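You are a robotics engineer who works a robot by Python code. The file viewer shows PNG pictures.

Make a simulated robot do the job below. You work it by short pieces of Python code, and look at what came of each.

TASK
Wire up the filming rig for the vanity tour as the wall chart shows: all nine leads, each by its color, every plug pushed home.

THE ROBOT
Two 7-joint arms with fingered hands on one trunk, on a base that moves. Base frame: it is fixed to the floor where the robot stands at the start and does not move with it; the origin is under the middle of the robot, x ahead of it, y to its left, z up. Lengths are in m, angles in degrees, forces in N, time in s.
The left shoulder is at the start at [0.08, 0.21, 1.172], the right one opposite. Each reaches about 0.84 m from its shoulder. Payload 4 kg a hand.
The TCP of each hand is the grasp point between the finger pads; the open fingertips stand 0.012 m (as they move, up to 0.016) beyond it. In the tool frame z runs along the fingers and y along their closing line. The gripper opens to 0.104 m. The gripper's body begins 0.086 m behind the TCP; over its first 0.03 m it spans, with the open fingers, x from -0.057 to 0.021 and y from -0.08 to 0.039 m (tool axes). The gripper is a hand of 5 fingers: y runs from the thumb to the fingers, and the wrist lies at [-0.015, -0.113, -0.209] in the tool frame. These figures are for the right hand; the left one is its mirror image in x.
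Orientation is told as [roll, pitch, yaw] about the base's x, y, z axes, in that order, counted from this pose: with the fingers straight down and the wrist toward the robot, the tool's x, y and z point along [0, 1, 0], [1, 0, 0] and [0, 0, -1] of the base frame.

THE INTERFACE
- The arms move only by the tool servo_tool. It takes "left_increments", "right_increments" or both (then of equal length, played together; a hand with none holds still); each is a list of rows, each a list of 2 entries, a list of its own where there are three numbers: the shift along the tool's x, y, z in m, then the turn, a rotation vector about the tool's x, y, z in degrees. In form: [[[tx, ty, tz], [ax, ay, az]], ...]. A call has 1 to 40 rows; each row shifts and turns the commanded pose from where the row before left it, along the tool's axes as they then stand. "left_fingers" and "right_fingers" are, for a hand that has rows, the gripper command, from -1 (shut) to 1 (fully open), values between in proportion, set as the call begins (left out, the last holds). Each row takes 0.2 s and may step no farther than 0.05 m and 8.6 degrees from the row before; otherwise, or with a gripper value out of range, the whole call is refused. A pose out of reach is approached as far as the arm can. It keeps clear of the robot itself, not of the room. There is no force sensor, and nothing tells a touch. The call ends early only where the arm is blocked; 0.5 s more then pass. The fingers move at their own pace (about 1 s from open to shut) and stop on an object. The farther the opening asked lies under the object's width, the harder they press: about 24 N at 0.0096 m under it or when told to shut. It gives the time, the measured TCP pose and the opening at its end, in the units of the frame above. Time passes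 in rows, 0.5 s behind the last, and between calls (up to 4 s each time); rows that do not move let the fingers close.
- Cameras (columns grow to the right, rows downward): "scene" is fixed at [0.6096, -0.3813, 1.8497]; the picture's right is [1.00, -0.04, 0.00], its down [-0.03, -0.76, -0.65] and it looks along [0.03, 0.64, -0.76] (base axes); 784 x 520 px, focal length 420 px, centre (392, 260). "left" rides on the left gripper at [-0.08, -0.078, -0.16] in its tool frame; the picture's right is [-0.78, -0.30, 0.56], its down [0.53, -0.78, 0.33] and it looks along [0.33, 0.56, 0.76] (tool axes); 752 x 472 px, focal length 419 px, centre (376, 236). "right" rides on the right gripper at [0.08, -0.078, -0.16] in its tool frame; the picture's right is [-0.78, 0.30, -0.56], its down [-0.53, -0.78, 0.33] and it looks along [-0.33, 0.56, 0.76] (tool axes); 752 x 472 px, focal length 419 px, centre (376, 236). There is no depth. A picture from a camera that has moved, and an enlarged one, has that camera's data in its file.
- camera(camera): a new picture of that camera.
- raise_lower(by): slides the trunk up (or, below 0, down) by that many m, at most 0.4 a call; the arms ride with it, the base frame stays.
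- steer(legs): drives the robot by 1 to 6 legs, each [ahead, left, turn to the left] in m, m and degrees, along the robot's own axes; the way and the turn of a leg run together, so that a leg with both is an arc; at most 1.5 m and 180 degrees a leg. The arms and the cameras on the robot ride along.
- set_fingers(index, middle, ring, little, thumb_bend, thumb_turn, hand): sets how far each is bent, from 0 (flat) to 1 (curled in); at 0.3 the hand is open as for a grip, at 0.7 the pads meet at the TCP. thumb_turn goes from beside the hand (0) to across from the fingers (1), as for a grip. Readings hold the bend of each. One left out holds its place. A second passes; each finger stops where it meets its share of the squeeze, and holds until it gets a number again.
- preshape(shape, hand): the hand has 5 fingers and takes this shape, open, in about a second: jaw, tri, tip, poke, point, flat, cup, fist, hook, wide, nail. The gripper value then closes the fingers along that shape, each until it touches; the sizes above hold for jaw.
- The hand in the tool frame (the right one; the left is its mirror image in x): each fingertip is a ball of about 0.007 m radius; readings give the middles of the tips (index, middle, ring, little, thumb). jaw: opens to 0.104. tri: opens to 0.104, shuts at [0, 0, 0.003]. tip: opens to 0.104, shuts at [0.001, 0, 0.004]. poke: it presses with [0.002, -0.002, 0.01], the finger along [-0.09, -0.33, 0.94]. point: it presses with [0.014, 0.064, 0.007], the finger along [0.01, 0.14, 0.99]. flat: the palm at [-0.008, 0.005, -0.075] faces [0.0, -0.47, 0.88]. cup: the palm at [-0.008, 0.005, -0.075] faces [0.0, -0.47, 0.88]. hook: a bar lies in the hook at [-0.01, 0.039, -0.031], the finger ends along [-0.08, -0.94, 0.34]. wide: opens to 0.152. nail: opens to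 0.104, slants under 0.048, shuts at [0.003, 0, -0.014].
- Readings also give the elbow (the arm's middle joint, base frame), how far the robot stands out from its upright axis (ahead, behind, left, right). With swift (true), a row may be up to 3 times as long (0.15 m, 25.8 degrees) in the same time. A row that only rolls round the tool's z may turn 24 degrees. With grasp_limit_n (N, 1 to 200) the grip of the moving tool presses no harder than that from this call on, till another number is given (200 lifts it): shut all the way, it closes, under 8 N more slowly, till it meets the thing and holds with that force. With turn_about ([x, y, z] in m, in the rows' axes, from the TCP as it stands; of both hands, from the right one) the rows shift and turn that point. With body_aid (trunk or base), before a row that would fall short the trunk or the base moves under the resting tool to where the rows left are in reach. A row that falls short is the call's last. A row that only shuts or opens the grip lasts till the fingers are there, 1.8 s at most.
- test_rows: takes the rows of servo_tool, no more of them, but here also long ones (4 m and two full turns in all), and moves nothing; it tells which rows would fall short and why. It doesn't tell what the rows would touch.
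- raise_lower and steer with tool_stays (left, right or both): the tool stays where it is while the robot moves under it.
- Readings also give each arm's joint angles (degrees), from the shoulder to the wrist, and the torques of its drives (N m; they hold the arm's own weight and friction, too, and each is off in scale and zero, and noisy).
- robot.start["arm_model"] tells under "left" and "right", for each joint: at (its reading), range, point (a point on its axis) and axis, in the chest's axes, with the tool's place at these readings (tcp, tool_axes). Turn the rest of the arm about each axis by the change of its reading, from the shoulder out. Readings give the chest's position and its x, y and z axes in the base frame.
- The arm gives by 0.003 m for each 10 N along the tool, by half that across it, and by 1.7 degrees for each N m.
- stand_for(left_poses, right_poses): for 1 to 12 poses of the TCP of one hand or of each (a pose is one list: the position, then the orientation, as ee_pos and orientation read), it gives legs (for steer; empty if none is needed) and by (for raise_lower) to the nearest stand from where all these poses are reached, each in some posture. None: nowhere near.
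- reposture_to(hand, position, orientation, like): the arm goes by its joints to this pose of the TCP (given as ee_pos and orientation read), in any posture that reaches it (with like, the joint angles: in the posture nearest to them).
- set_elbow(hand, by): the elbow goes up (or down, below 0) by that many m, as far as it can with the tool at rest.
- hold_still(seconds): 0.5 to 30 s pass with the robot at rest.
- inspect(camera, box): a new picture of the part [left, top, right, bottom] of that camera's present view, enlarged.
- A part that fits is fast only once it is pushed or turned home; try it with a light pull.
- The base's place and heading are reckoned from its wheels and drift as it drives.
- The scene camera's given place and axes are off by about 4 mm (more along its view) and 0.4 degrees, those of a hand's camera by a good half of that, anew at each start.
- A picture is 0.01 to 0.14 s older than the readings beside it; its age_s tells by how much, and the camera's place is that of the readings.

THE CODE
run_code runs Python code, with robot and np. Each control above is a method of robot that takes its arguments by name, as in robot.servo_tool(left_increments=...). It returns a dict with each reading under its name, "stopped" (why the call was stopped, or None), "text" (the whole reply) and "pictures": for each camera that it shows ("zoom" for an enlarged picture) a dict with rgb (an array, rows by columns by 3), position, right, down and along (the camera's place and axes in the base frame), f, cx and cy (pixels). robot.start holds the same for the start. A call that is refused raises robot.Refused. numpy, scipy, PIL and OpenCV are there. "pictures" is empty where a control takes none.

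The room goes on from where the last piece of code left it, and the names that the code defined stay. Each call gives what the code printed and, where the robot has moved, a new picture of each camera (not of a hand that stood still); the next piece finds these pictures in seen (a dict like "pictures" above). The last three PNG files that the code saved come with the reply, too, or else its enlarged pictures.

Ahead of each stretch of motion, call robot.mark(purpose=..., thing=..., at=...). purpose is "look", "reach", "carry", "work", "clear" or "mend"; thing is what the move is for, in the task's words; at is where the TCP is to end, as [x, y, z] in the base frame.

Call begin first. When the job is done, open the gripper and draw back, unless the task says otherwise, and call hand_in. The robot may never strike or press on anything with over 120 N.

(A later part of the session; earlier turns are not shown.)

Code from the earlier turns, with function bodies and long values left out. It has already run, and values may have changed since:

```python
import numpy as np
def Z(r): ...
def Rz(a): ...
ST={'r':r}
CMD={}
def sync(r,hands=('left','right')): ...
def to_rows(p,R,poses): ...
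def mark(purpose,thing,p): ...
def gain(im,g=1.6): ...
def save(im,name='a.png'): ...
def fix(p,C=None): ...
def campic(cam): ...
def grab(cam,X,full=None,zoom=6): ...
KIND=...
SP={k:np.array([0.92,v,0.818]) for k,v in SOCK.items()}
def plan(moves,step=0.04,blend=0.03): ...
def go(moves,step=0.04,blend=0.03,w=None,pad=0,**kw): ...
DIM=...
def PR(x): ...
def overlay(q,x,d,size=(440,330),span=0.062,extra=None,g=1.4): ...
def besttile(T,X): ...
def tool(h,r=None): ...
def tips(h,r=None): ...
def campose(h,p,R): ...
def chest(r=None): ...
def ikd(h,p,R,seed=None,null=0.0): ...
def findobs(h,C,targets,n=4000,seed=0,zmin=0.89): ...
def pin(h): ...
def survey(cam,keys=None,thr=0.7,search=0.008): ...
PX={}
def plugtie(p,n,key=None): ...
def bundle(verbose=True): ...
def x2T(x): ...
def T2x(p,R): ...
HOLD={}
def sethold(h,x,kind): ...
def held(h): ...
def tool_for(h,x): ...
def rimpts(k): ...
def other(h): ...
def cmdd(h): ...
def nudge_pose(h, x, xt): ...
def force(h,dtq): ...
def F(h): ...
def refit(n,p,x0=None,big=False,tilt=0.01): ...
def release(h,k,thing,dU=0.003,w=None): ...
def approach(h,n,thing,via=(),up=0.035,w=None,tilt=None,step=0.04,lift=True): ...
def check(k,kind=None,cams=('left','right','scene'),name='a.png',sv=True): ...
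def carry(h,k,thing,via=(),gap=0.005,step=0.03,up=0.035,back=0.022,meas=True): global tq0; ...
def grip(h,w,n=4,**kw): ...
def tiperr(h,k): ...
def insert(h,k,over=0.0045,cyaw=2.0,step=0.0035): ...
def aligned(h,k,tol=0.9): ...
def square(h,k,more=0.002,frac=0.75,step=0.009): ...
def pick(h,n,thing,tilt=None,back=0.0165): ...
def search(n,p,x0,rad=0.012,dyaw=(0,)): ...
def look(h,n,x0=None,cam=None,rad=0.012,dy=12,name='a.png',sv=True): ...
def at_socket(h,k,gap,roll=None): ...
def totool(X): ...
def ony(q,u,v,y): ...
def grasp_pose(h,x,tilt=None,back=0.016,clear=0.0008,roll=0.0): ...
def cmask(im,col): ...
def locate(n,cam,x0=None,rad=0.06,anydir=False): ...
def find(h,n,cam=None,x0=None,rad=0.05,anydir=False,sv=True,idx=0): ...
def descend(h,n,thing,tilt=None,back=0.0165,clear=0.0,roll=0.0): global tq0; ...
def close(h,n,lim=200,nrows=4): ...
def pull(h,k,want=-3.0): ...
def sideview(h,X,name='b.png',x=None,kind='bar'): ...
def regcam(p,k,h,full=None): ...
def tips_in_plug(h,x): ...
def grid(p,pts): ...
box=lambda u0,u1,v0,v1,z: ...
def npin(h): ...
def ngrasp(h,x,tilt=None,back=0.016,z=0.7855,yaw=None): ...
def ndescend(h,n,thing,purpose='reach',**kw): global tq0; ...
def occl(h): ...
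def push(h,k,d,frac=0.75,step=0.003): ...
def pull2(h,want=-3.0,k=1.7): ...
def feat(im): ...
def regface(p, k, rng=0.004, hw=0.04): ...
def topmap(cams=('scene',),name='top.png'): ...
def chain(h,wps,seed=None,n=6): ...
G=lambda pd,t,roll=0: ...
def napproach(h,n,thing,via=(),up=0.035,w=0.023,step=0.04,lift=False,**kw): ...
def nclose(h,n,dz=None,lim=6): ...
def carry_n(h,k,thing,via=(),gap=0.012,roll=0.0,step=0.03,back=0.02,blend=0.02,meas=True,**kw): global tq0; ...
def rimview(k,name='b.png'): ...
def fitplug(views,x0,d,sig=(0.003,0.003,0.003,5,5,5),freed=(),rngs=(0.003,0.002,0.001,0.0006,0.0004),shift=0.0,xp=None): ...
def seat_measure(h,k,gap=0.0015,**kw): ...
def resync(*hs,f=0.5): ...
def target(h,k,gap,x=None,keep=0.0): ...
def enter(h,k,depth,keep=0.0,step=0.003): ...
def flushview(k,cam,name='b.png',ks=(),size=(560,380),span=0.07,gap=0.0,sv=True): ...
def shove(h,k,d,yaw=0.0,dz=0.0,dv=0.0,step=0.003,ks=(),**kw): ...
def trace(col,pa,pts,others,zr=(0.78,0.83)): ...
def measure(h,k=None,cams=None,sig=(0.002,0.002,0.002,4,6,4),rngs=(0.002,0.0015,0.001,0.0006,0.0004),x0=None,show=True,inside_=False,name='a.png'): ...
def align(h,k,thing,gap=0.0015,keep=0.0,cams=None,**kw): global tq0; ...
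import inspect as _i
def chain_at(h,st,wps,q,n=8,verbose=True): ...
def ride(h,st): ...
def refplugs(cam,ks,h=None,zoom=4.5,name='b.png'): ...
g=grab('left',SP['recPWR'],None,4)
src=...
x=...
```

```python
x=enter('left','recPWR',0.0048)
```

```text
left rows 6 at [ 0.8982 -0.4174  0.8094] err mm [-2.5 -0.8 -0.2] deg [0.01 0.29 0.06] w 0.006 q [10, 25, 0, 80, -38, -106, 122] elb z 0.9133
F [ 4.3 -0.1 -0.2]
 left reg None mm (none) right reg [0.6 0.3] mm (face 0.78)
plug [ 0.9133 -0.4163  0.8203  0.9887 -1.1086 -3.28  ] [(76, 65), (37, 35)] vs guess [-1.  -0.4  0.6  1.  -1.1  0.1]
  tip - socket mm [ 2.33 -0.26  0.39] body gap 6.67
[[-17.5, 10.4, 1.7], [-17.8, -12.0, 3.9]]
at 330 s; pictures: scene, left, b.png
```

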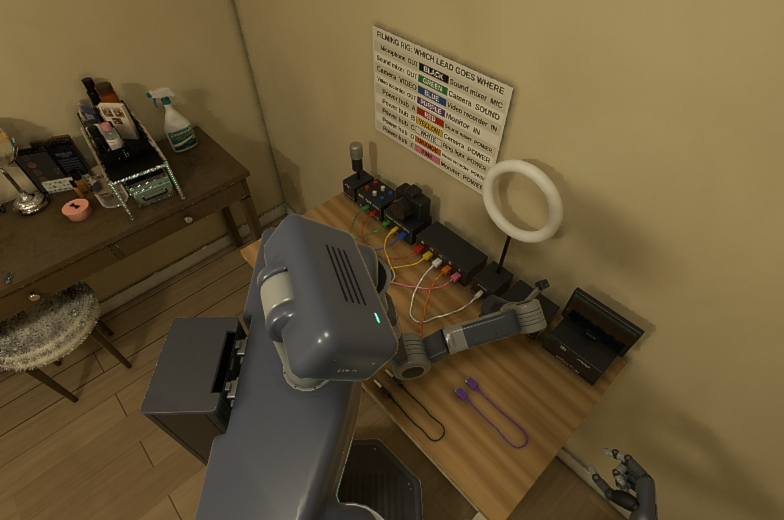

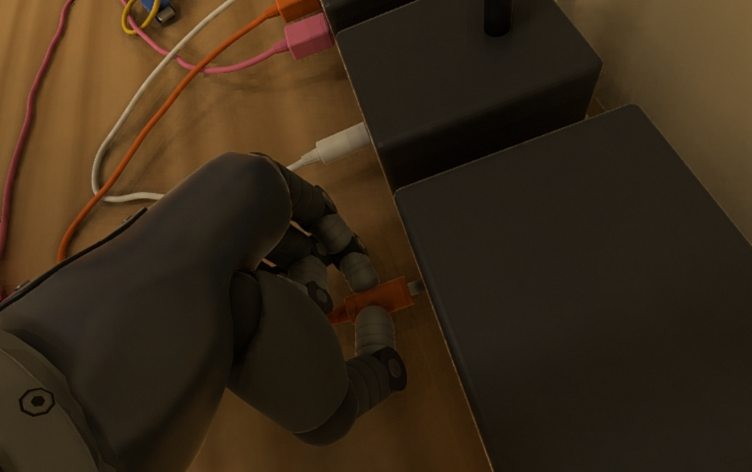

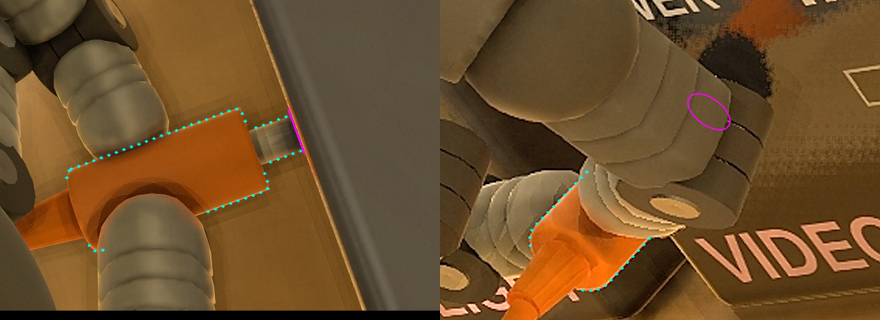

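```python
r=shove('left','recPWR',0.0115,1.0,0.0003,w={'left':0.0},grasp_limit_n=200)
x=seat_measure('left','recPWR',name='a.png')
```

```text
left rows 7 at [ 0.9064 -0.4181  0.8084] err mm [-5.8 -1.1 -1.5] deg [ 0.22  0.   -0.01] w 0.0053 q [10, 27, 0, 77, -38, -105, 123] elb z 0.9142
F [11.5  0.4 -0. ] tips [[0.9035, -0.4081, 0.8211], [0.9026, -0.4284, 0.8256]]
recPWR right reg 0.68
 left reg None mm (none) right reg [0.2 1.6] mm (face 0.69)
plug [ 0.9203 -0.4159  0.8198  0.8862  0.154  -3.0472] [(50, 40), (36, 35)] vs guess [ 1.8 -0.1  0.2  0.9  0.2  0.2]
  tip - socket mm [9.25 0.05 0.17] body gap -0.26
[[-16.6, 8.0, 1.7], [-17.8, -12.5, 5.1]]
at 332 s; pictures: scene, left, b.png, a.png
```

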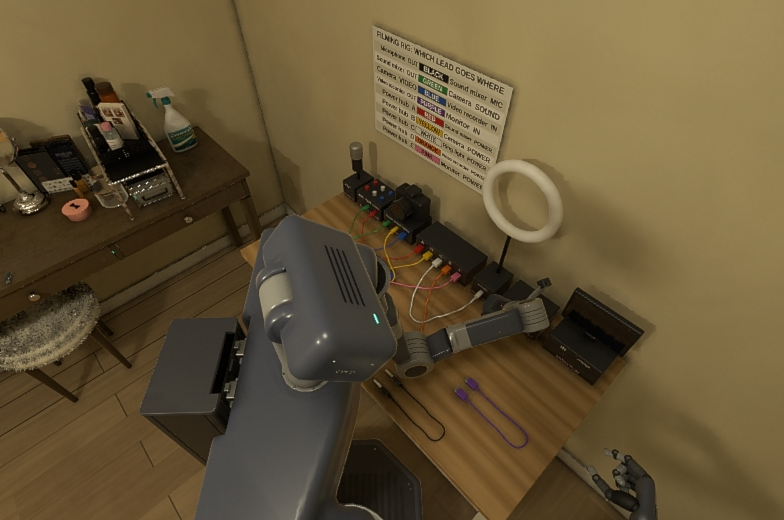

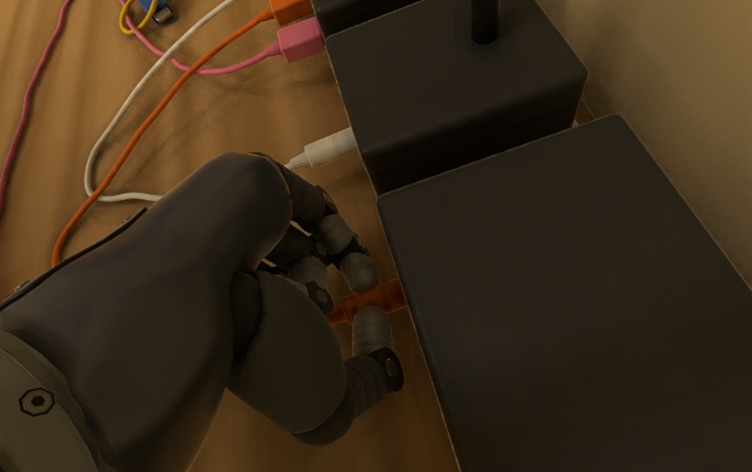

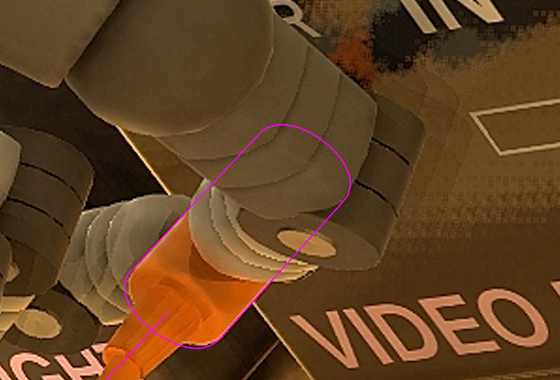

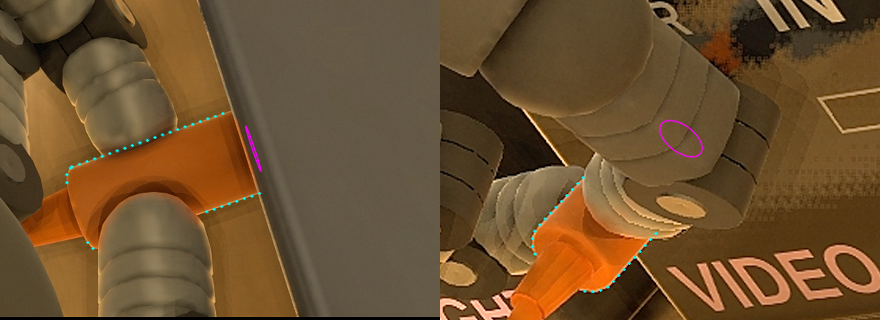

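```python
f=pull2('left',-3.5,1.55)
x=seat_measure('left','recPWR',name='a.png')
if SP['recPWR'][0]-x[0]<0.001: r=release('left','recPWR','orange lead, round plug',dU=0.002,w=0.022)
a=find('left','pinkB',cam='right',rad=0.05,anydir=True,sv=False)
g=grab('right',np.array([0.67,-0.3,0.785]),None,2.5);save(gain(g['rgb'],1.2),'b.png')
```

```text
left rows 5 at [ 0.9043 -0.4185  0.8082] err mm [ 1.8 -1.5 -1.7] deg [ 0.14 -0.2  -0.18] w 0.005 q [9, 26, 0, 78, -38, -105, 123] elb z 0.916
pull F [-4.7  1.1  1.4]
 left reg None mm (none) right reg [1.8 1.6] mm (face 0.70)
plug [ 0.9203 -0.416   0.8201  2.4033  0.8434 -2.91  ] [(53, 42), (35, 33)] vs guess [ 1.8 -0.2  0.4  2.4  0.8  0.1]
  tip - socket mm [9.29 0.2  0.49] body gap -0.3
[[-18.6, 8.2, 1.5], [-19.4, -12.8, 4.0]]
left rows 1 at [ 0.9038 -0.4181  0.8101] err mm [-0.7 -1.1  0.2] deg [ 0.13 -0.1   0.01] w 0.0225 q [10, 26, 0, 78, -38, -106, 123] elb z 0.9149
pinkB right blobs []
pinkB right [  0.6476  -0.3347 -88.0187] [(74, 72)] shift [ 0.8 -4.6] 0.1
at 334 s; pictures: scene, left, a.png, b.png
```

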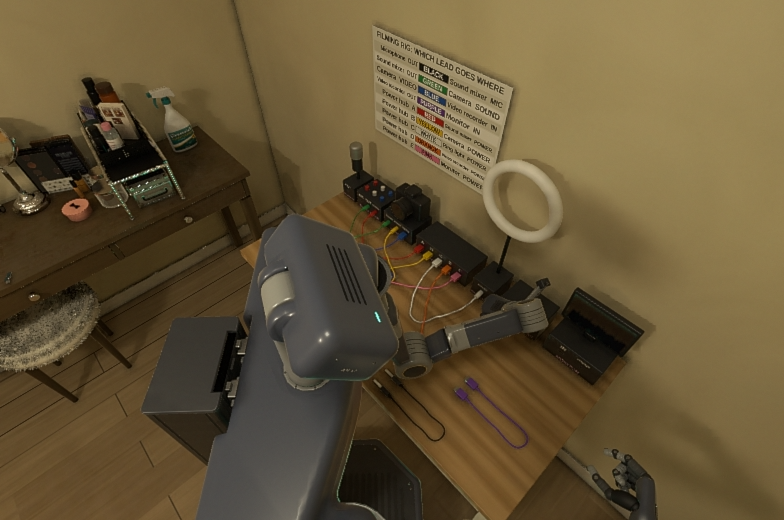

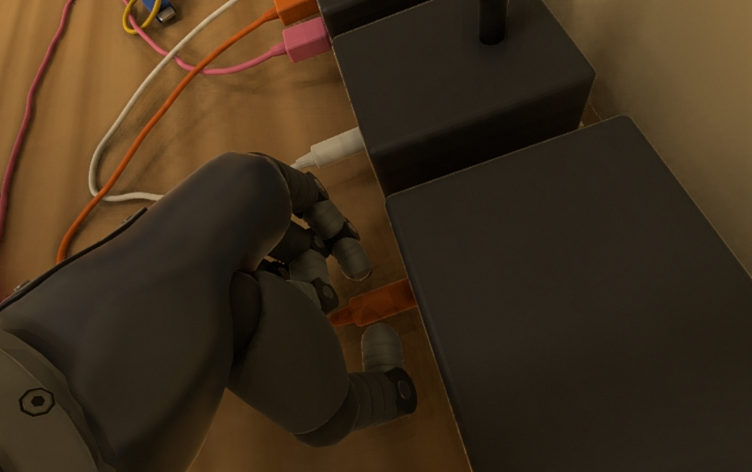

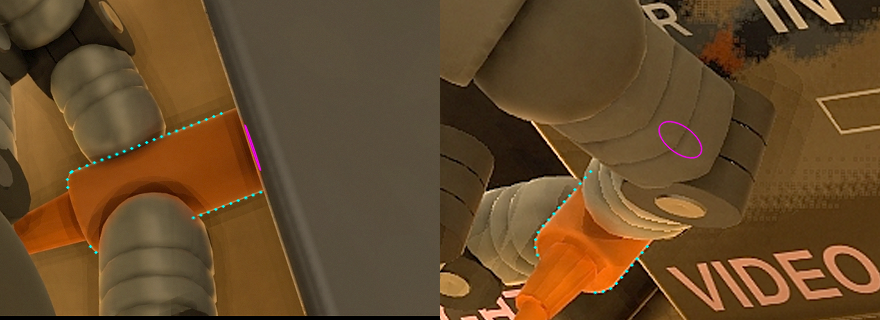

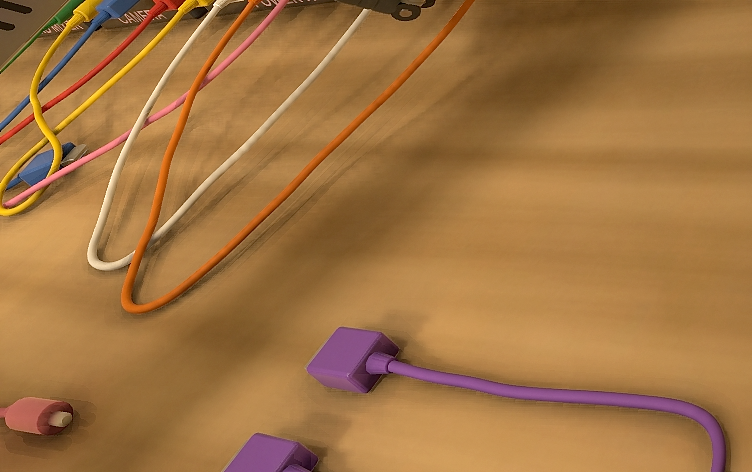

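```python
PX['pinkB'][:2]=[0.647,-0.332]
pB=ngrasp('left',PX['pinkB'],back=0.0185);p,R=tool('left');resync('left')
wp1=[(p+[-0.010,0.004,0.028],R),(p+[-0.045,0.01,0.05],R),(np.array([0.76,-0.365,0.845]),G(-52,22)),(pB[0]+[0.02,0,0.055],G(-84,22)),(pB[0]+[0,0,0.035],pB[1])]
wp2=[pB,(pB[0]+[0,0,0.025],pB[1]),(np.array([0.645,-0.40,0.845]),G(-90,42)),(np.array([0.645,-0.475,0.915]),G(-90,60)),(np.array([0.68,-0.56,0.955]),G(-82,55)),(np.array([0.77,-0.64,0.915]),G(-52,38,-6)),(np.array([0.845,-0.672,0.835]),G(-18,23,-12)),(np.array([0.88,-0.661,0.808]),G(0,22,-15)),(np.array([0.912,-0.661,0.806]),G(2,22,-15))]
s=chain('left',wp1+wp2)
ps=plan({'left':wp1+wp2},0.05,0.02)['left'];print(len(ps))
rows=to_rows(*CMD['left'],ps[1::2]);t=robot.test_rows(left_increments=rows);print(t['text'])
save(np.zeros((8,8,3),np.uint8),'a.png')
```

```text
[ 0.894 -0.414  0.838] [   9.   27.   -0.   83.  -39. -110.  120.] 0.0001 elb [ 0.58 -0.36  0.92] wr [ 0.81 -0.51  1.04]
[ 0.859 -0.408  0.86 ] [   3.   23.    5.   93.  -43. -115.  116.] 0.0012 elb [ 0.56 -0.37  0.91] wr [ 0.78 -0.51  1.06]
[ 0.76  -0.365  0.845] [  7. -23.   8. 130. -23. -74.  73.] 0.0001 elb [ 0.37 -0.23  0.93] wr [ 0.61 -0.36  1.03]
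[ 0.667 -0.317  0.826] [ -7. -65.  30. 133.  21. -31.  44.] 0.0 elb [ 0.29 -0.1   1.08] wr [ 0.54 -0.24  1.01]
[ 0.647 -0.317  0.806] [ -2. -66.  26. 130.  30. -26.  28.] 0.0007 elb [ 0.27 -0.12  1.09] wr [ 0.53 -0.23  0.99]
[ 0.647 -0.317  0.771] [ -2. -63.  24. 123.  29. -22.  27.] 0.0001 elb [ 0.27 -0.12  1.07] wr [ 0.53 -0.23  0.96]
[ 0.647 -0.317  0.796] [ -2. -65.  26. 128.  30. -25.  28.] 0.0 elb [ 0.27 -0.12  1.08] wr [ 0.53 -0.23  0.98]
[ 0.645 -0.4    0.845] [-10. -66.  22. 130.  48. -16.  26.] 0.0 elb [ 0.3  -0.09  1.09] wr [ 0.53 -0.25  0.99]
[ 0.645 -0.475  0.915] [-12. -61.  17. 134.  54. -11.  29.] 0.0 elb [ 0.31 -0.09  1.06] wr [ 0.53 -0.29  1.01]
[ 0.68  -0.56   0.955] [ 37. -37. -33. 139.  -4. -44.  50.] 0.0 elb [ 0.29 -0.27  0.97] wr [ 0.54 -0.4   1.06]
[ 0.77  -0.64   0.915] [ 101.  -40. -104.  105.  -63.  -69.   85.] 0.0001 elb [ 0.37 -0.46  0.96] wr [ 0.61 -0.59  1.08]
[ 0.845 -0.672  0.835] [107. -66. -91.  68. -98. -68. 115.] 0.2 elb [ 0.35 -0.54  1.07] wr [ 0.57 -0.74  1.04]
[ 0.88  -0.661  0.808] [107. -66. -90.  62. -98. -73. 130.] 0.2793 elb [ 0.35 -0.54  1.07] wr [ 0.55 -0.76  1.02]
[ 0.912 -0.661  0.806] [107. -66. -90.  60. -99. -72. 130.] 0.3241 elb [ 0.35 -0.54  1.07] wr [ 0.54 -0.77  1.02]
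31
left hand would fall short: row 10 (row 10: the arm would meet the robot's body; short by 0.034 m and 3.0 degrees; another posture of the arm reaches the last pose; with body_aid the robot looks for a place from which the rows are in reach)
left fingertips at the last pose, as now bent (base frame): [[1.098, 0.101, 0.814], [1.089, 0.075, 0.85], [1.076, 0.062, 0.853], [1.067, 0.052, 0.854], [1.124, 0.074, 0.826]]
at 334 s; pictures: scene, a.png
```

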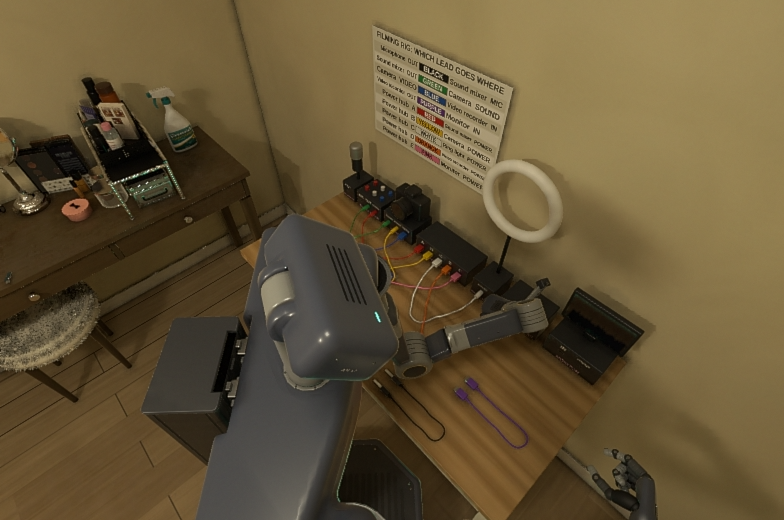

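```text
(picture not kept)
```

```python
mark('clear','orange lead, round plug',p+[-0.03,0.007,0.14])
r=go({'left':[(p+[-0.010,0.004,0.026],R),(p+[-0.03,0.008,0.04],R)]},step=0.025,blend=0.01)
mark('reach','pink lead, round plug',pB[0])
r=robot.raise_lower(by=0.10);sync(r);print(r['chest position'],tool('left')[0])
p,R=tool('left')
wp1=[(np.array([0.76,-0.365,0.885]),G(-48,22)),(pB[0]+[0.015,0,0.06],G(-84,22)),(pB[0]+[0,0,0.035],pB[1])]
wp2=[pB,(pB[0]+[0,0,0.025],pB[1]),(np.array([0.645,-0.40,0.85]),G(-90,36)),(np.array([0.65,-0.475,0.915]),G(-88,46)),(np.array([0.70,-0.56,0.955]),G(-72,42)),(np.array([0.79,-0.635,0.945]),G(-40,30,-8))]
s=chain('left',wp1+wp2)
ps=plan({'left':wp1+wp2},0.04,0.02)['left'];print(len(ps))
t=robot.test_rows(left_increments=to_rows(*CMD['left'],ps[1::2] if len(ps)>40 else ps));print(t['text'])
```

```text
left rows 5 at [ 0.8748 -0.4116  0.8483] err mm [ 1.  -1.5 -1.8] deg [ 0.01 -0.1  -0.09] w 0.0223 q [8, 24, -1, 90, -40, -114, 118] elb z 0.9133
[0.4822, -0.127, 1.2919] [ 0.8757 -0.4103  0.9484]
[ 0.76  -0.365  0.885] [ 11. -25.   2. 120. -30. -65.  84.] 0.0 elb [ 0.35 -0.23  1.03] wr [ 0.61 -0.37  1.07]
[ 0.662 -0.317  0.831] [-11. -59.  21. 116.  -1. -19.  62.] 0.0 elb [ 0.31 -0.09  1.15] wr [ 0.54 -0.24  1.02]
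[ 0.647 -0.317  0.806] [-13. -59.  19. 110.  -2. -13.  61.] 0.0 elb [ 0.32 -0.09  1.16] wr [ 0.53 -0.23  0.99]
[ 0.647 -0.317  0.771] [-12. -55.  18. 103.  -4.  -9.  60.] 0.0001 elb [ 0.32 -0.1   1.13] wr [ 0.53 -0.23  0.96]
[ 0.647 -0.317  0.796] [-12. -58.  19. 108.  -2. -12.  61.] 0.0 elb [ 0.32 -0.09  1.15] wr [ 0.53 -0.23  0.98]
[ 0.645 -0.4    0.85 ] [-15. -57.  15. 115.   2. -10.  64.] 0.0 elb [ 0.33 -0.09  1.15] wr [ 0.53 -0.26  1.01]
[ 0.65  -0.475  0.915] [ -8. -51.   7. 124.   1. -17.  66.] 0.0 elb [ 0.32 -0.12  1.12] wr [ 0.53 -0.32  1.05]
[ 0.7   -0.56   0.955] [ 31. -30. -38. 123. -38. -47.  81.] 0.0 elb [ 0.32 -0.26  1.04] wr [ 0.55 -0.45  1.1 ]
[ 0.79  -0.635  0.945] [  20.   33.  -60.   90.  -12. -106.  136.] 0.0001 elb [ 0.63 -0.34  1.04] wr [ 0.64 -0.63  1.13]
29
every row is in reach
left fingertips at the last pose, as now bent (base frame): [[1.007, 0.054, 0.956], [0.981, 0.034, 0.983], [0.963, 0.03, 0.982], [0.95, 0.029, 0.983], [1.007, 0.016, 0.963]]
at 337 s; pictures: scene, right, left
```

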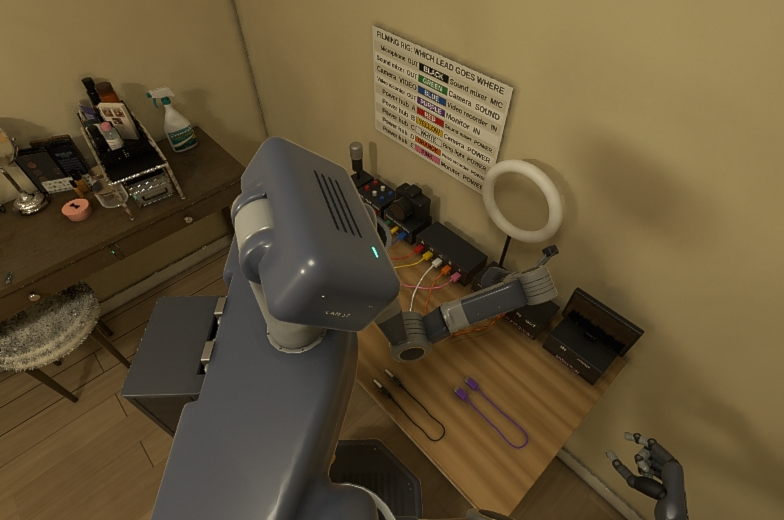

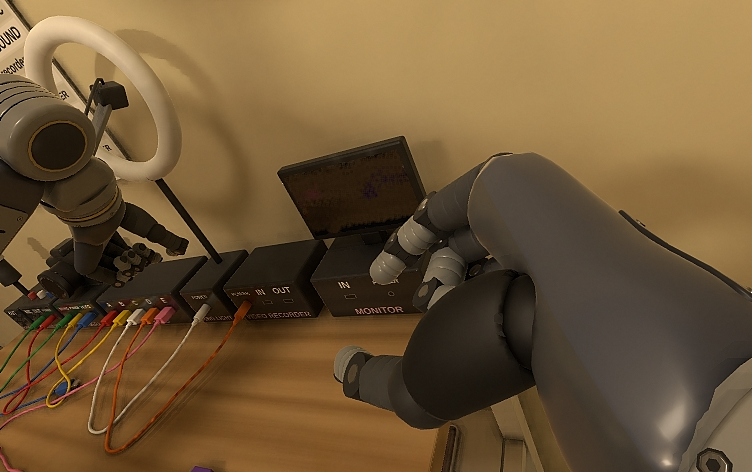

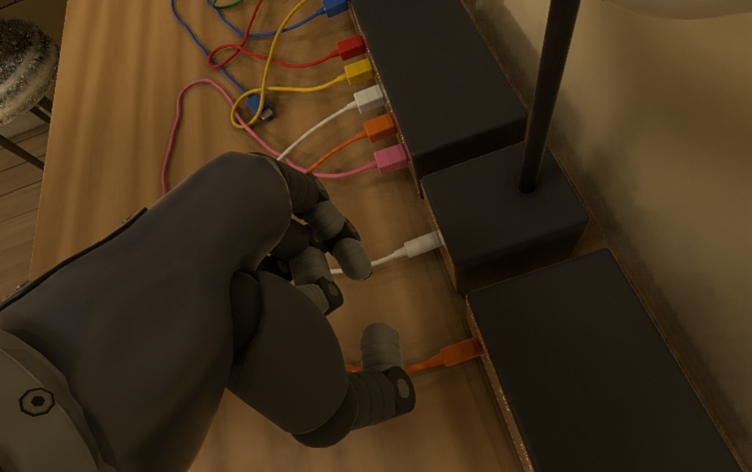

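```python
r=go({'left':wp1},step=0.04,blend=0.025,w={'left':0.023})
im=look('left','pinkB',rad=0.012)
```

```text
left rows 15 at [ 0.6447 -0.3174  0.8075] err mm [-2.3 -0.2  1.4] deg [-0.1  -0.    0.12] w 0.0223 q [-13, -60, 19, 110, -3, -12, 63] elb z 1.159
pinkB left [  0.6477  -0.331  -88.0868] [(85, 85)] shift [0.7 1. ] -0.1
at 341 s; pictures: scene, left, a.png
```

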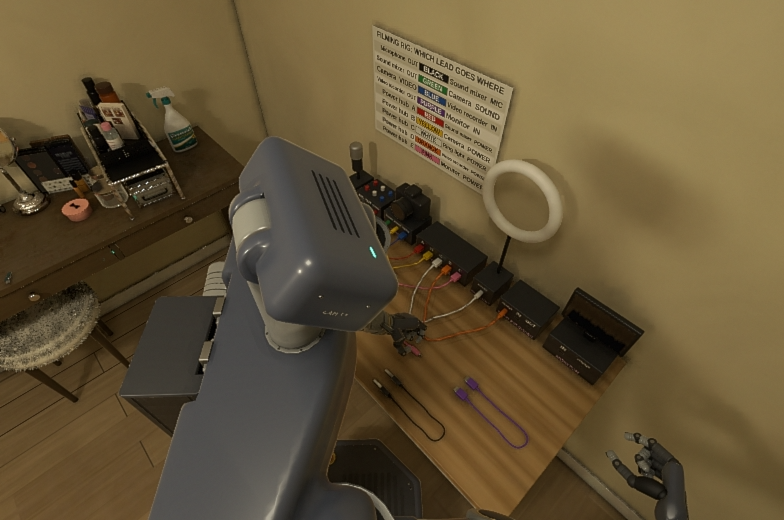

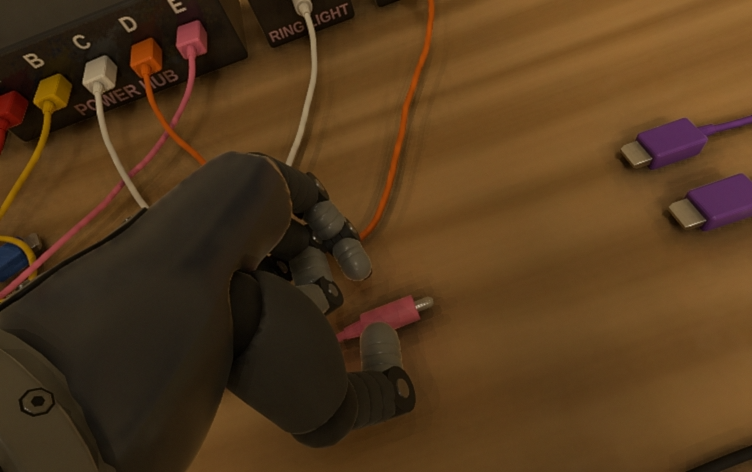

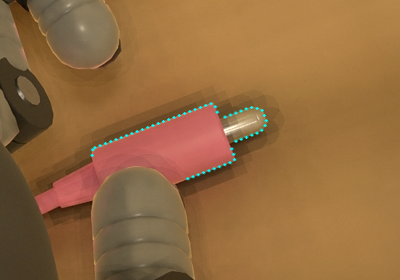

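```python
r=ndescend('left','pinkB','pink lead, round plug',back=0.0195,z=0.785)
x=nclose('left','pinkB')
```

```text
left rows 5 at [ 0.6478 -0.3161  0.7742] err mm [ 0.1 -0.9  3.6] deg [-0.3  -0.11  0.39] w 0.0231 q [-12, -55, 19, 102, -4, -9, 62] elb z 1.1385
tips [[0.6665, -0.3116, 0.7883], [0.629, -0.3138, 0.7901]] F [  2.7  -2.6 -11.1] [[-0.0019, 0.0189, -0.0144], [0.0087, -0.0031, -0.0472], [0.0256, -0.0066, -0.0557], [0.0355, -0.0085, -0.0623], [-0.0032, -0.0187, -0.0159]]
left rows 1 at [ 0.6493 -0.3156  0.7725] err mm [ 1.6 -0.4  2.8] deg [-0.3  -0.11  0.19] w 0.0095 q [-12, -55, 18, 102, -4, -9, 62] elb z 1.1366
[-0.0035, 0.0089, -0.0139] [-0.0027, -0.0149, -0.0161] F [  5.   -2.4 -12.5]

plug [  0.645   -0.3324   0.7865 -89.2568  -0.5017  -0.0319] [(88, 88)] vs guess [-2.8 -1.3 -0.  -1.2 -0.5 -0. ]
[[-18.9, 13.4, 0.0], [-20.0, -10.5, 1.7]]
at 344 s; pictures: scene, left, g.png
```

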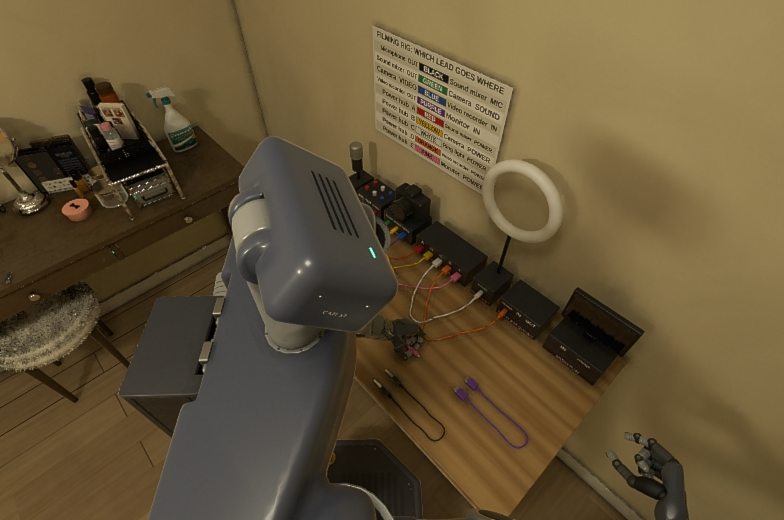

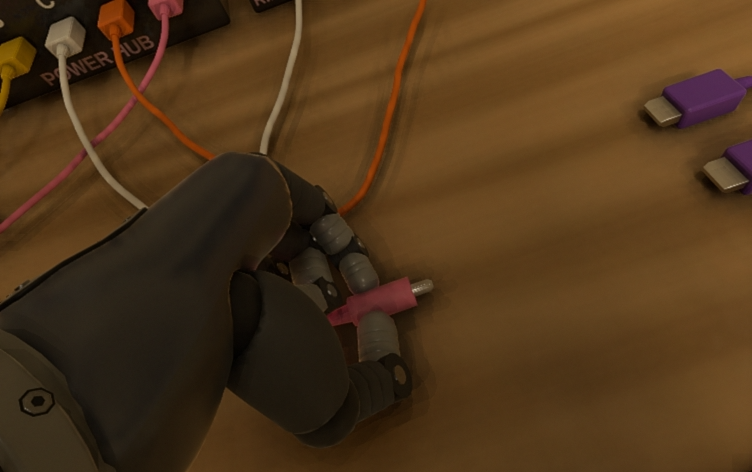

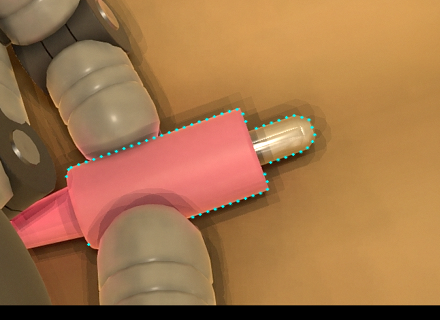

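```python
p,R=cmdd('left');mark('carry','pink lead, round plug to monitor POWER',SP['monPWR']-[0.04,0,0.008])
r=go({'left':[(p+[0,0,0.025],R)]},step=0.01,w={'left':0.0},grasp_limit_n=12)
r=go({'left':[(np.array([0.645,-0.39,0.85]),G(-90,36)),(np.array([0.648,-0.47,0.915]),G(-88,46)),(np.array([0.675,-0.53,0.95]),G(-80,44))]},step=0.025,blend=0.03,pad=1)
x=measure('left',None,cams=('left',),rngs=(0.004,0.003,0.002,0.001,0.0006),sig=(0.002,0.002,0.002,8,8,1),show=False);print(tips_in_plug('left',x))
g=grab('right',np.array([0.76,-0.25,0.81]),None,2.2);save(gain(g['rgb'],1.3),'a.png')
```

```text
left rows 6 at [ 0.6475 -0.3155  0.7946] err mm [-0.2 -0.3 -0.1] deg [-0.3   0.09  0.29] w 0.0061 q [-13, -58, 19, 108, -3, -12, 62] elb z 1.1503
left rows 14 at [ 0.6762 -0.5282  0.9519] err mm [1.2 1.8 1.9] deg [-0.25  0.26 -0.1 ] w 0.0061 q [12, -38, -14, 128, -20, -36, 72] elb z 1.0687

plug [  0.6743  -0.5393   0.9685 -83.8215  22.8339  -0.3186] [(88, 80)] vs guess [ 1.1 -0.3 -2.6 -2.4  1.4 -0.4]
[[-19.4  11.6   2.5]
 [-18.6 -10.4   3.3]]
at 348 s; pictures: scene, left, a.png
```

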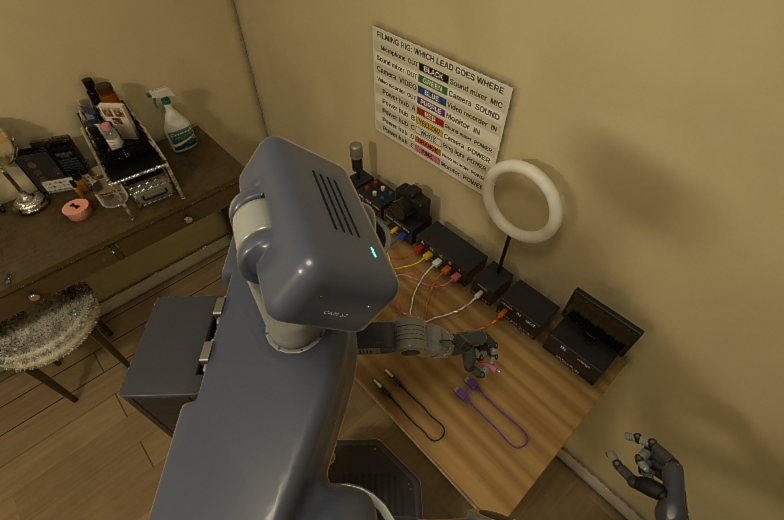

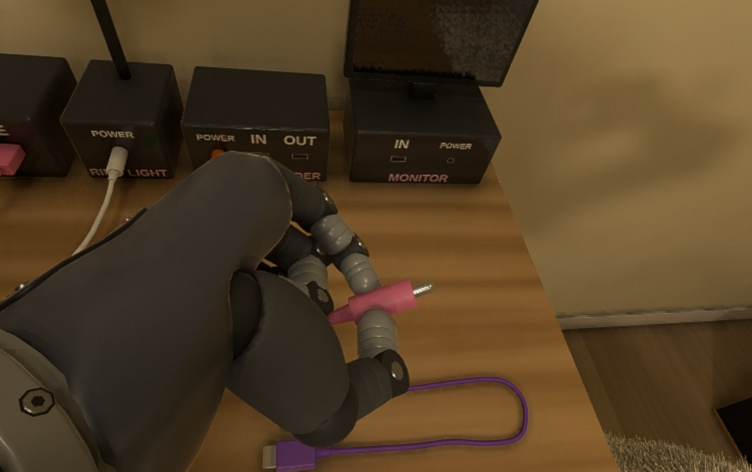

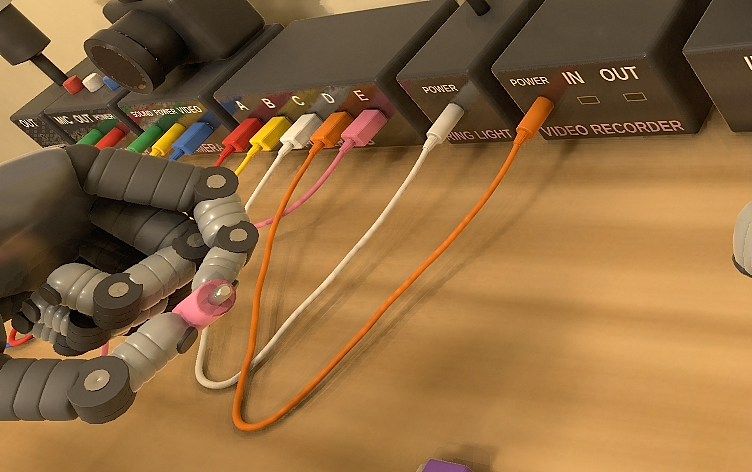

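```python
g=Z(robot.inspect(camera='scene',box=[365,235,515,335]));save(gain(g['rgb'],1.3),'a.png')
```

```text
at 348 s; pictures: a.png
```

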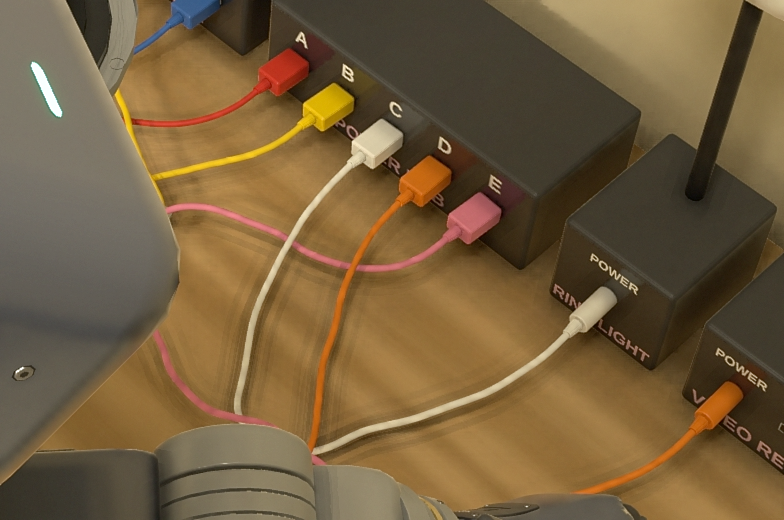

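```python
r=go({'left':[(np.array([0.74,-0.59,0.96]),G(-62,38,-4)),(np.array([0.80,-0.625,0.945]),G(-36,29,-8))]},step=0.025,blend=0.03,pad=1)
x=measure('left',None,cams=('left',),rngs=(0.004,0.003,0.002,0.001,0.0006),sig=(0.002,0.002,0.002,8,8,1),show=False);print(tips_in_plug('left',x))
g=Z(robot.inspect(camera='scene',box=[365,235,515,335]));save(gain(g['rgb'],1.3),'a.png')
g=grab('right',np.array([0.76,-0.25,0.81]),None,2.2);save(gain(g['rgb'],1.3),'b.png')
```

```text
left rows 13 at [ 0.8011 -0.6257  0.9438] err mm [ 1.1 -0.7 -1.2] deg [-0.24  0.18  0.1 ] w 0.0066 q [11, 28, -43, 89, -21, -106, 130] elb z 1.0222

plug [  0.8105  -0.6359   0.9576 -40.0753   5.4346  -9.5047] [(89, 76)] vs guess [-1.3 -0.   0.1 -1.7 -2.6 -0.1]
[[-18.1  11.9   1.9]
 [-17.3 -10.9   2.4]]
at 351 s; pictures: scene, left, a.png, b.png
```

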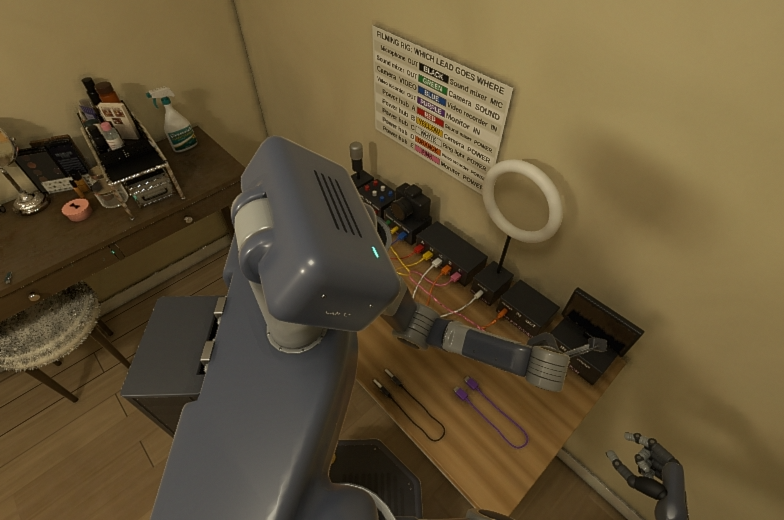

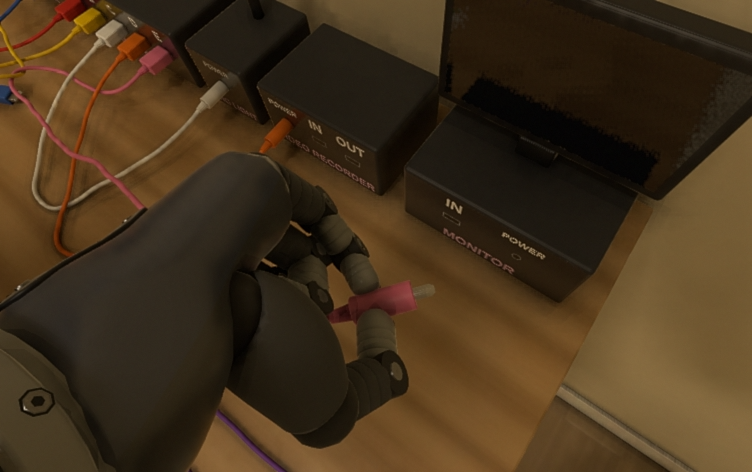

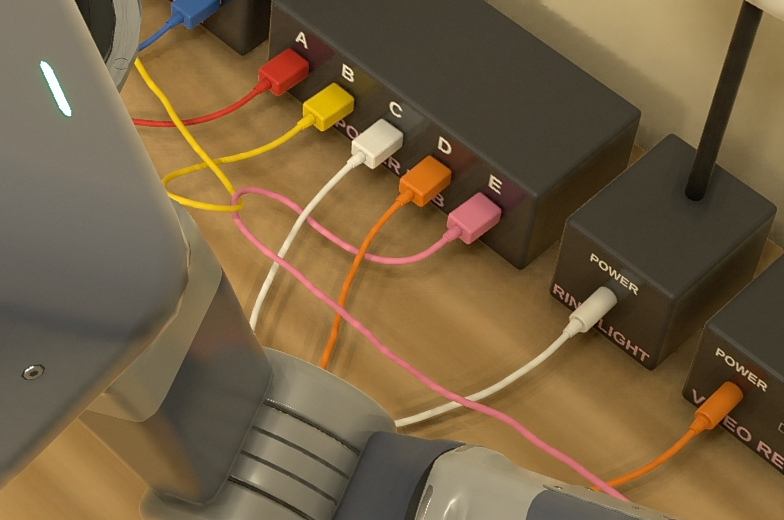

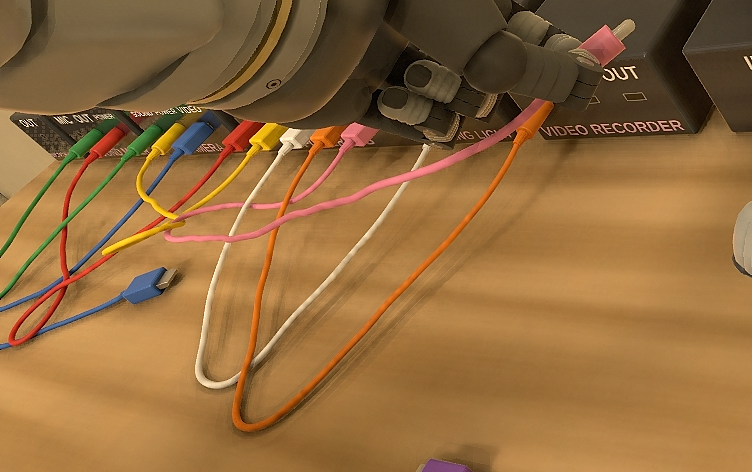

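```python
r=robot.raise_lower(by=-0.10);sync(r);print(r['chest position'],tool('left')[0])
x=held('left');x[2]+=0.001;sethold('left',x,HOLD['left'][2])
xt=np.r_[SP['monPWR']-[0.017,0,0],0,0,-15.];pt,Rt=tool_for('left',xt)
wp=[(pt-[0.03,0,-0.008],Rz(-8)@Rt),(pt,Rt),(pt+[0.025,0,0],Rz(2)@Rt)]
s=chain('left',wp)
t=robot.test_rows(left_increments=to_rows(*CMD['left'],plan({'left':wp},0.03,0.01)['left']));print(t['text'])
save(np.zeros((8,8,3),np.uint8),'a.png')
```

```text
[0.4826, -0.1269, 1.1949] [ 0.8002 -0.625   0.8462]
[ 0.858 -0.661  0.814] [  -4.   49.  -28.   48.   -8. -106.  157.] 0.0 elb [ 0.64 -0.45  0.99] wr [ 0.76 -0.72  1.02]
[ 0.888 -0.661  0.806] [  -5.   57.  -25.   31.   -7. -100.  163.] 0.0 elb [ 0.65 -0.47  1.02] wr [ 0.8  -0.74  1.01]
[ 0.913 -0.661  0.806] [ -6.  63. -24.  19.  -7. -95. 164.] 0.0 elb [ 0.66 -0.49  1.04] wr [ 0.83 -0.74  1.01]
every row is in reach
left fingertips at the last pose, as now bent (base frame): [[1.113, 0.101, 0.817], [1.096, 0.078, 0.855], [1.085, 0.063, 0.855], [1.077, 0.052, 0.855], [1.128, 0.085, 0.823]]
at 353 s; pictures: scene, right, left, a.png
```

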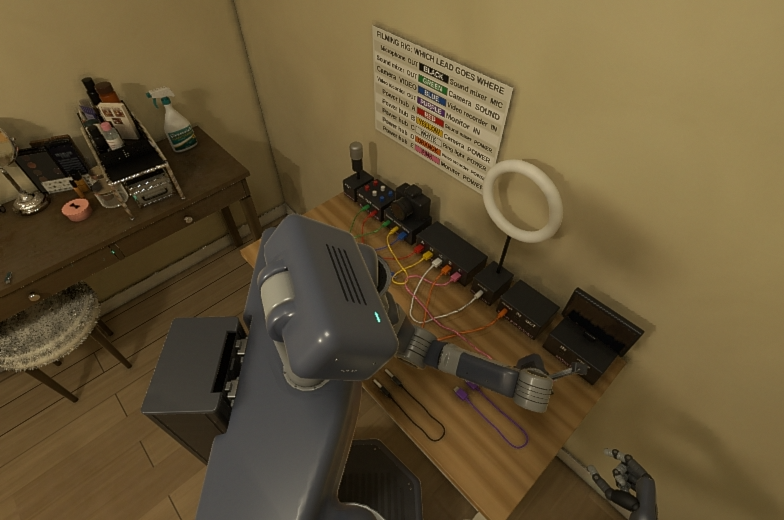

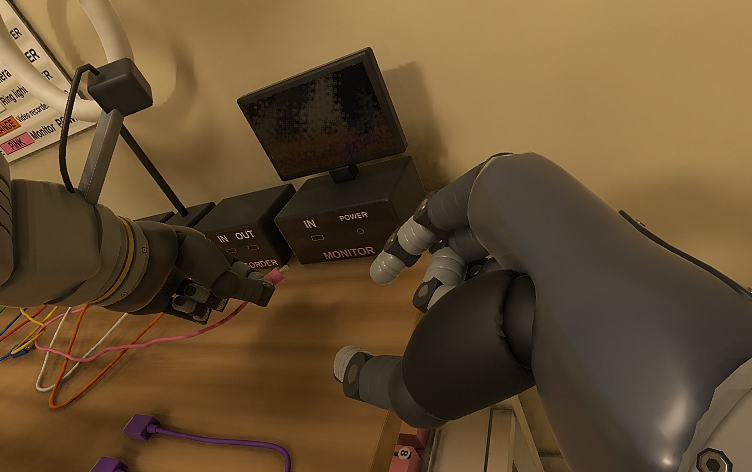

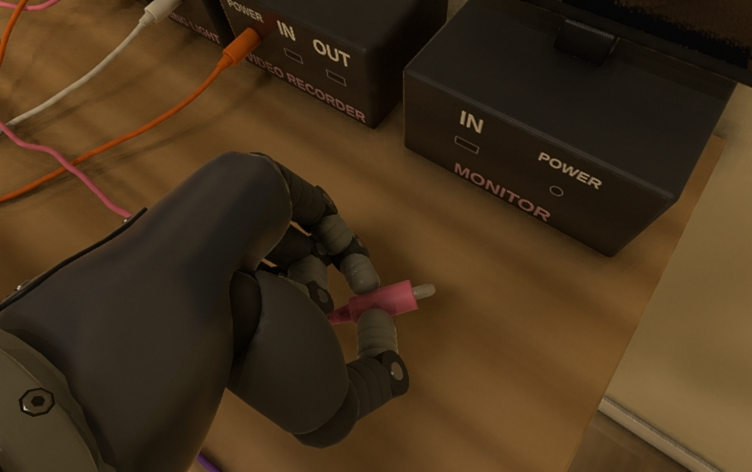

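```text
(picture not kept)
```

```python
x=carry_n('left','monPWR','pink lead, round plug to monitor POWER',via=[(np.array([0.845,-0.655,0.825]),G(-14,24,-20))],gap=0.008,roll=-26,back=0.012,step=0.025,w={'left':0.0},grasp_limit_n=15)
```

```text
to [ 0.8879 -0.6635  0.8064] y axis [-0.0854  0.8955 -0.4368] z axis [ 0.4085 -0.3683 -0.8351]
left rows 13 at [ 0.8882 -0.6627  0.8047] err mm [ 0.3  0.8 -1.7] deg [ 0.   -0.07 -0.01] w 0.0056 q [0, 48, -22, 50, -6, -98, 162] elb z 0.9795
 left reg [0.8 1.4] mm (face 0.79) right reg [-0.8 -0. ] mm (face 0.60)
plug [  0.9029  -0.6608   0.8194  -2.3853   7.2581 -27.6705] [(86, 70), (45, 26)] vs guess [-0.4 -0.7  1.4 -2.4  7.2 -0.1]
  tip - socket mm [-8.19 -0.27  0.82] body gap 17.11
[[-18.6, 11.8, 1.9], [-16.6, -9.8, 1.2]]
at 356 s; pictures: scene, left, a.png
```

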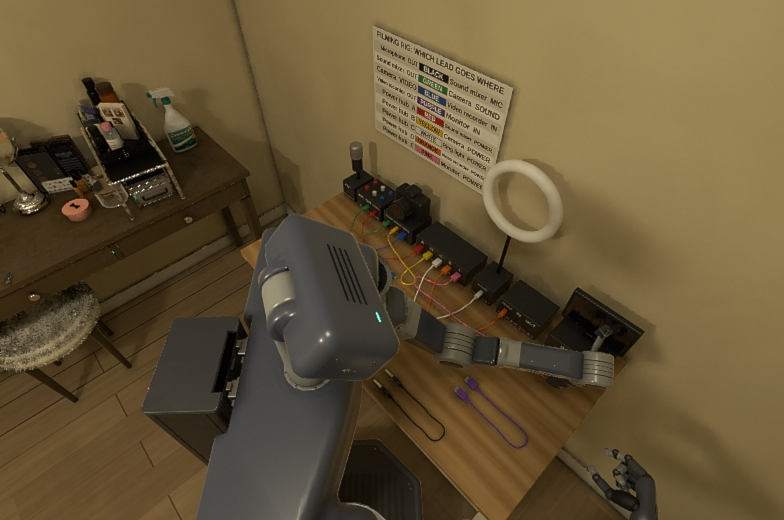

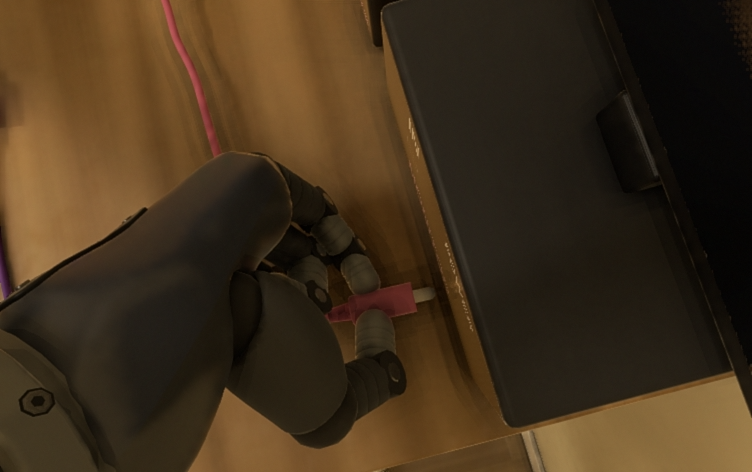

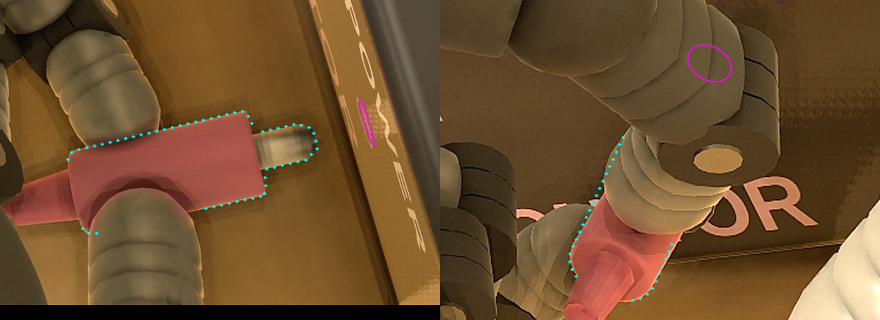

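```python
x1=ST['x'].copy();ims=[]
for pit in (-4,0,4):
    x0=x1.copy();x0[4]=pit;x0[2]=x1[2]+np.radians(pit-x1[4])*0.022-0.0005;x0[3]=-5
    x=measure('left','monPWR',cams=('left','right'),x0=x0,sig=(0.002,0.002,0.002,5,3,0.5),rngs=(0.0015,0.001,0.0006,0.0004),show=False)
    ims.append(overlay(ST['qq'][1],x,DIM['bar'],(440,400),0.055,None,1.7))
save(np.hstack(ims),'a.png')
```

```text
 left reg [0.8 1.4] mm (face 0.79) right reg [-0.8 -0. ] mm (face 0.60)
plug [  0.903   -0.661    0.8166  -2.6232   0.8217 -27.8606] [(89, 76), (35, 34)] vs guess [ 0.1 -0.1  2.   2.4  4.8 -0.2]
  tip - socket mm [-7.98 -0.43 -2.97] body gap 16.97
 left reg [0.8 1.4] mm (face 0.79) right reg [-0.8 -0. ] mm (face 0.60)
plug [  0.903   -0.6609   0.8166  -2.5523   0.7607 -27.8698] [(89, 74), (35, 34)] vs guess [ 0.1 -0.1  0.5  2.4  0.8 -0.2]
  tip - socket mm [-7.99 -0.4  -2.95] body gap 16.98
 left reg [0.8 1.4] mm (face 0.79) right reg [-0.8 -0. ] mm (face 0.60)
plug [  0.903   -0.661    0.8167  -2.6244   1.0126 -27.8616] [(89, 76), (34, 33)] vs guess [ 0.1 -0.1 -0.9  2.4 -3.  -0.2]
  tip - socket mm [-8.   -0.43 -2.84] body gap 16.99
at 356 s; pictures: a.png
```

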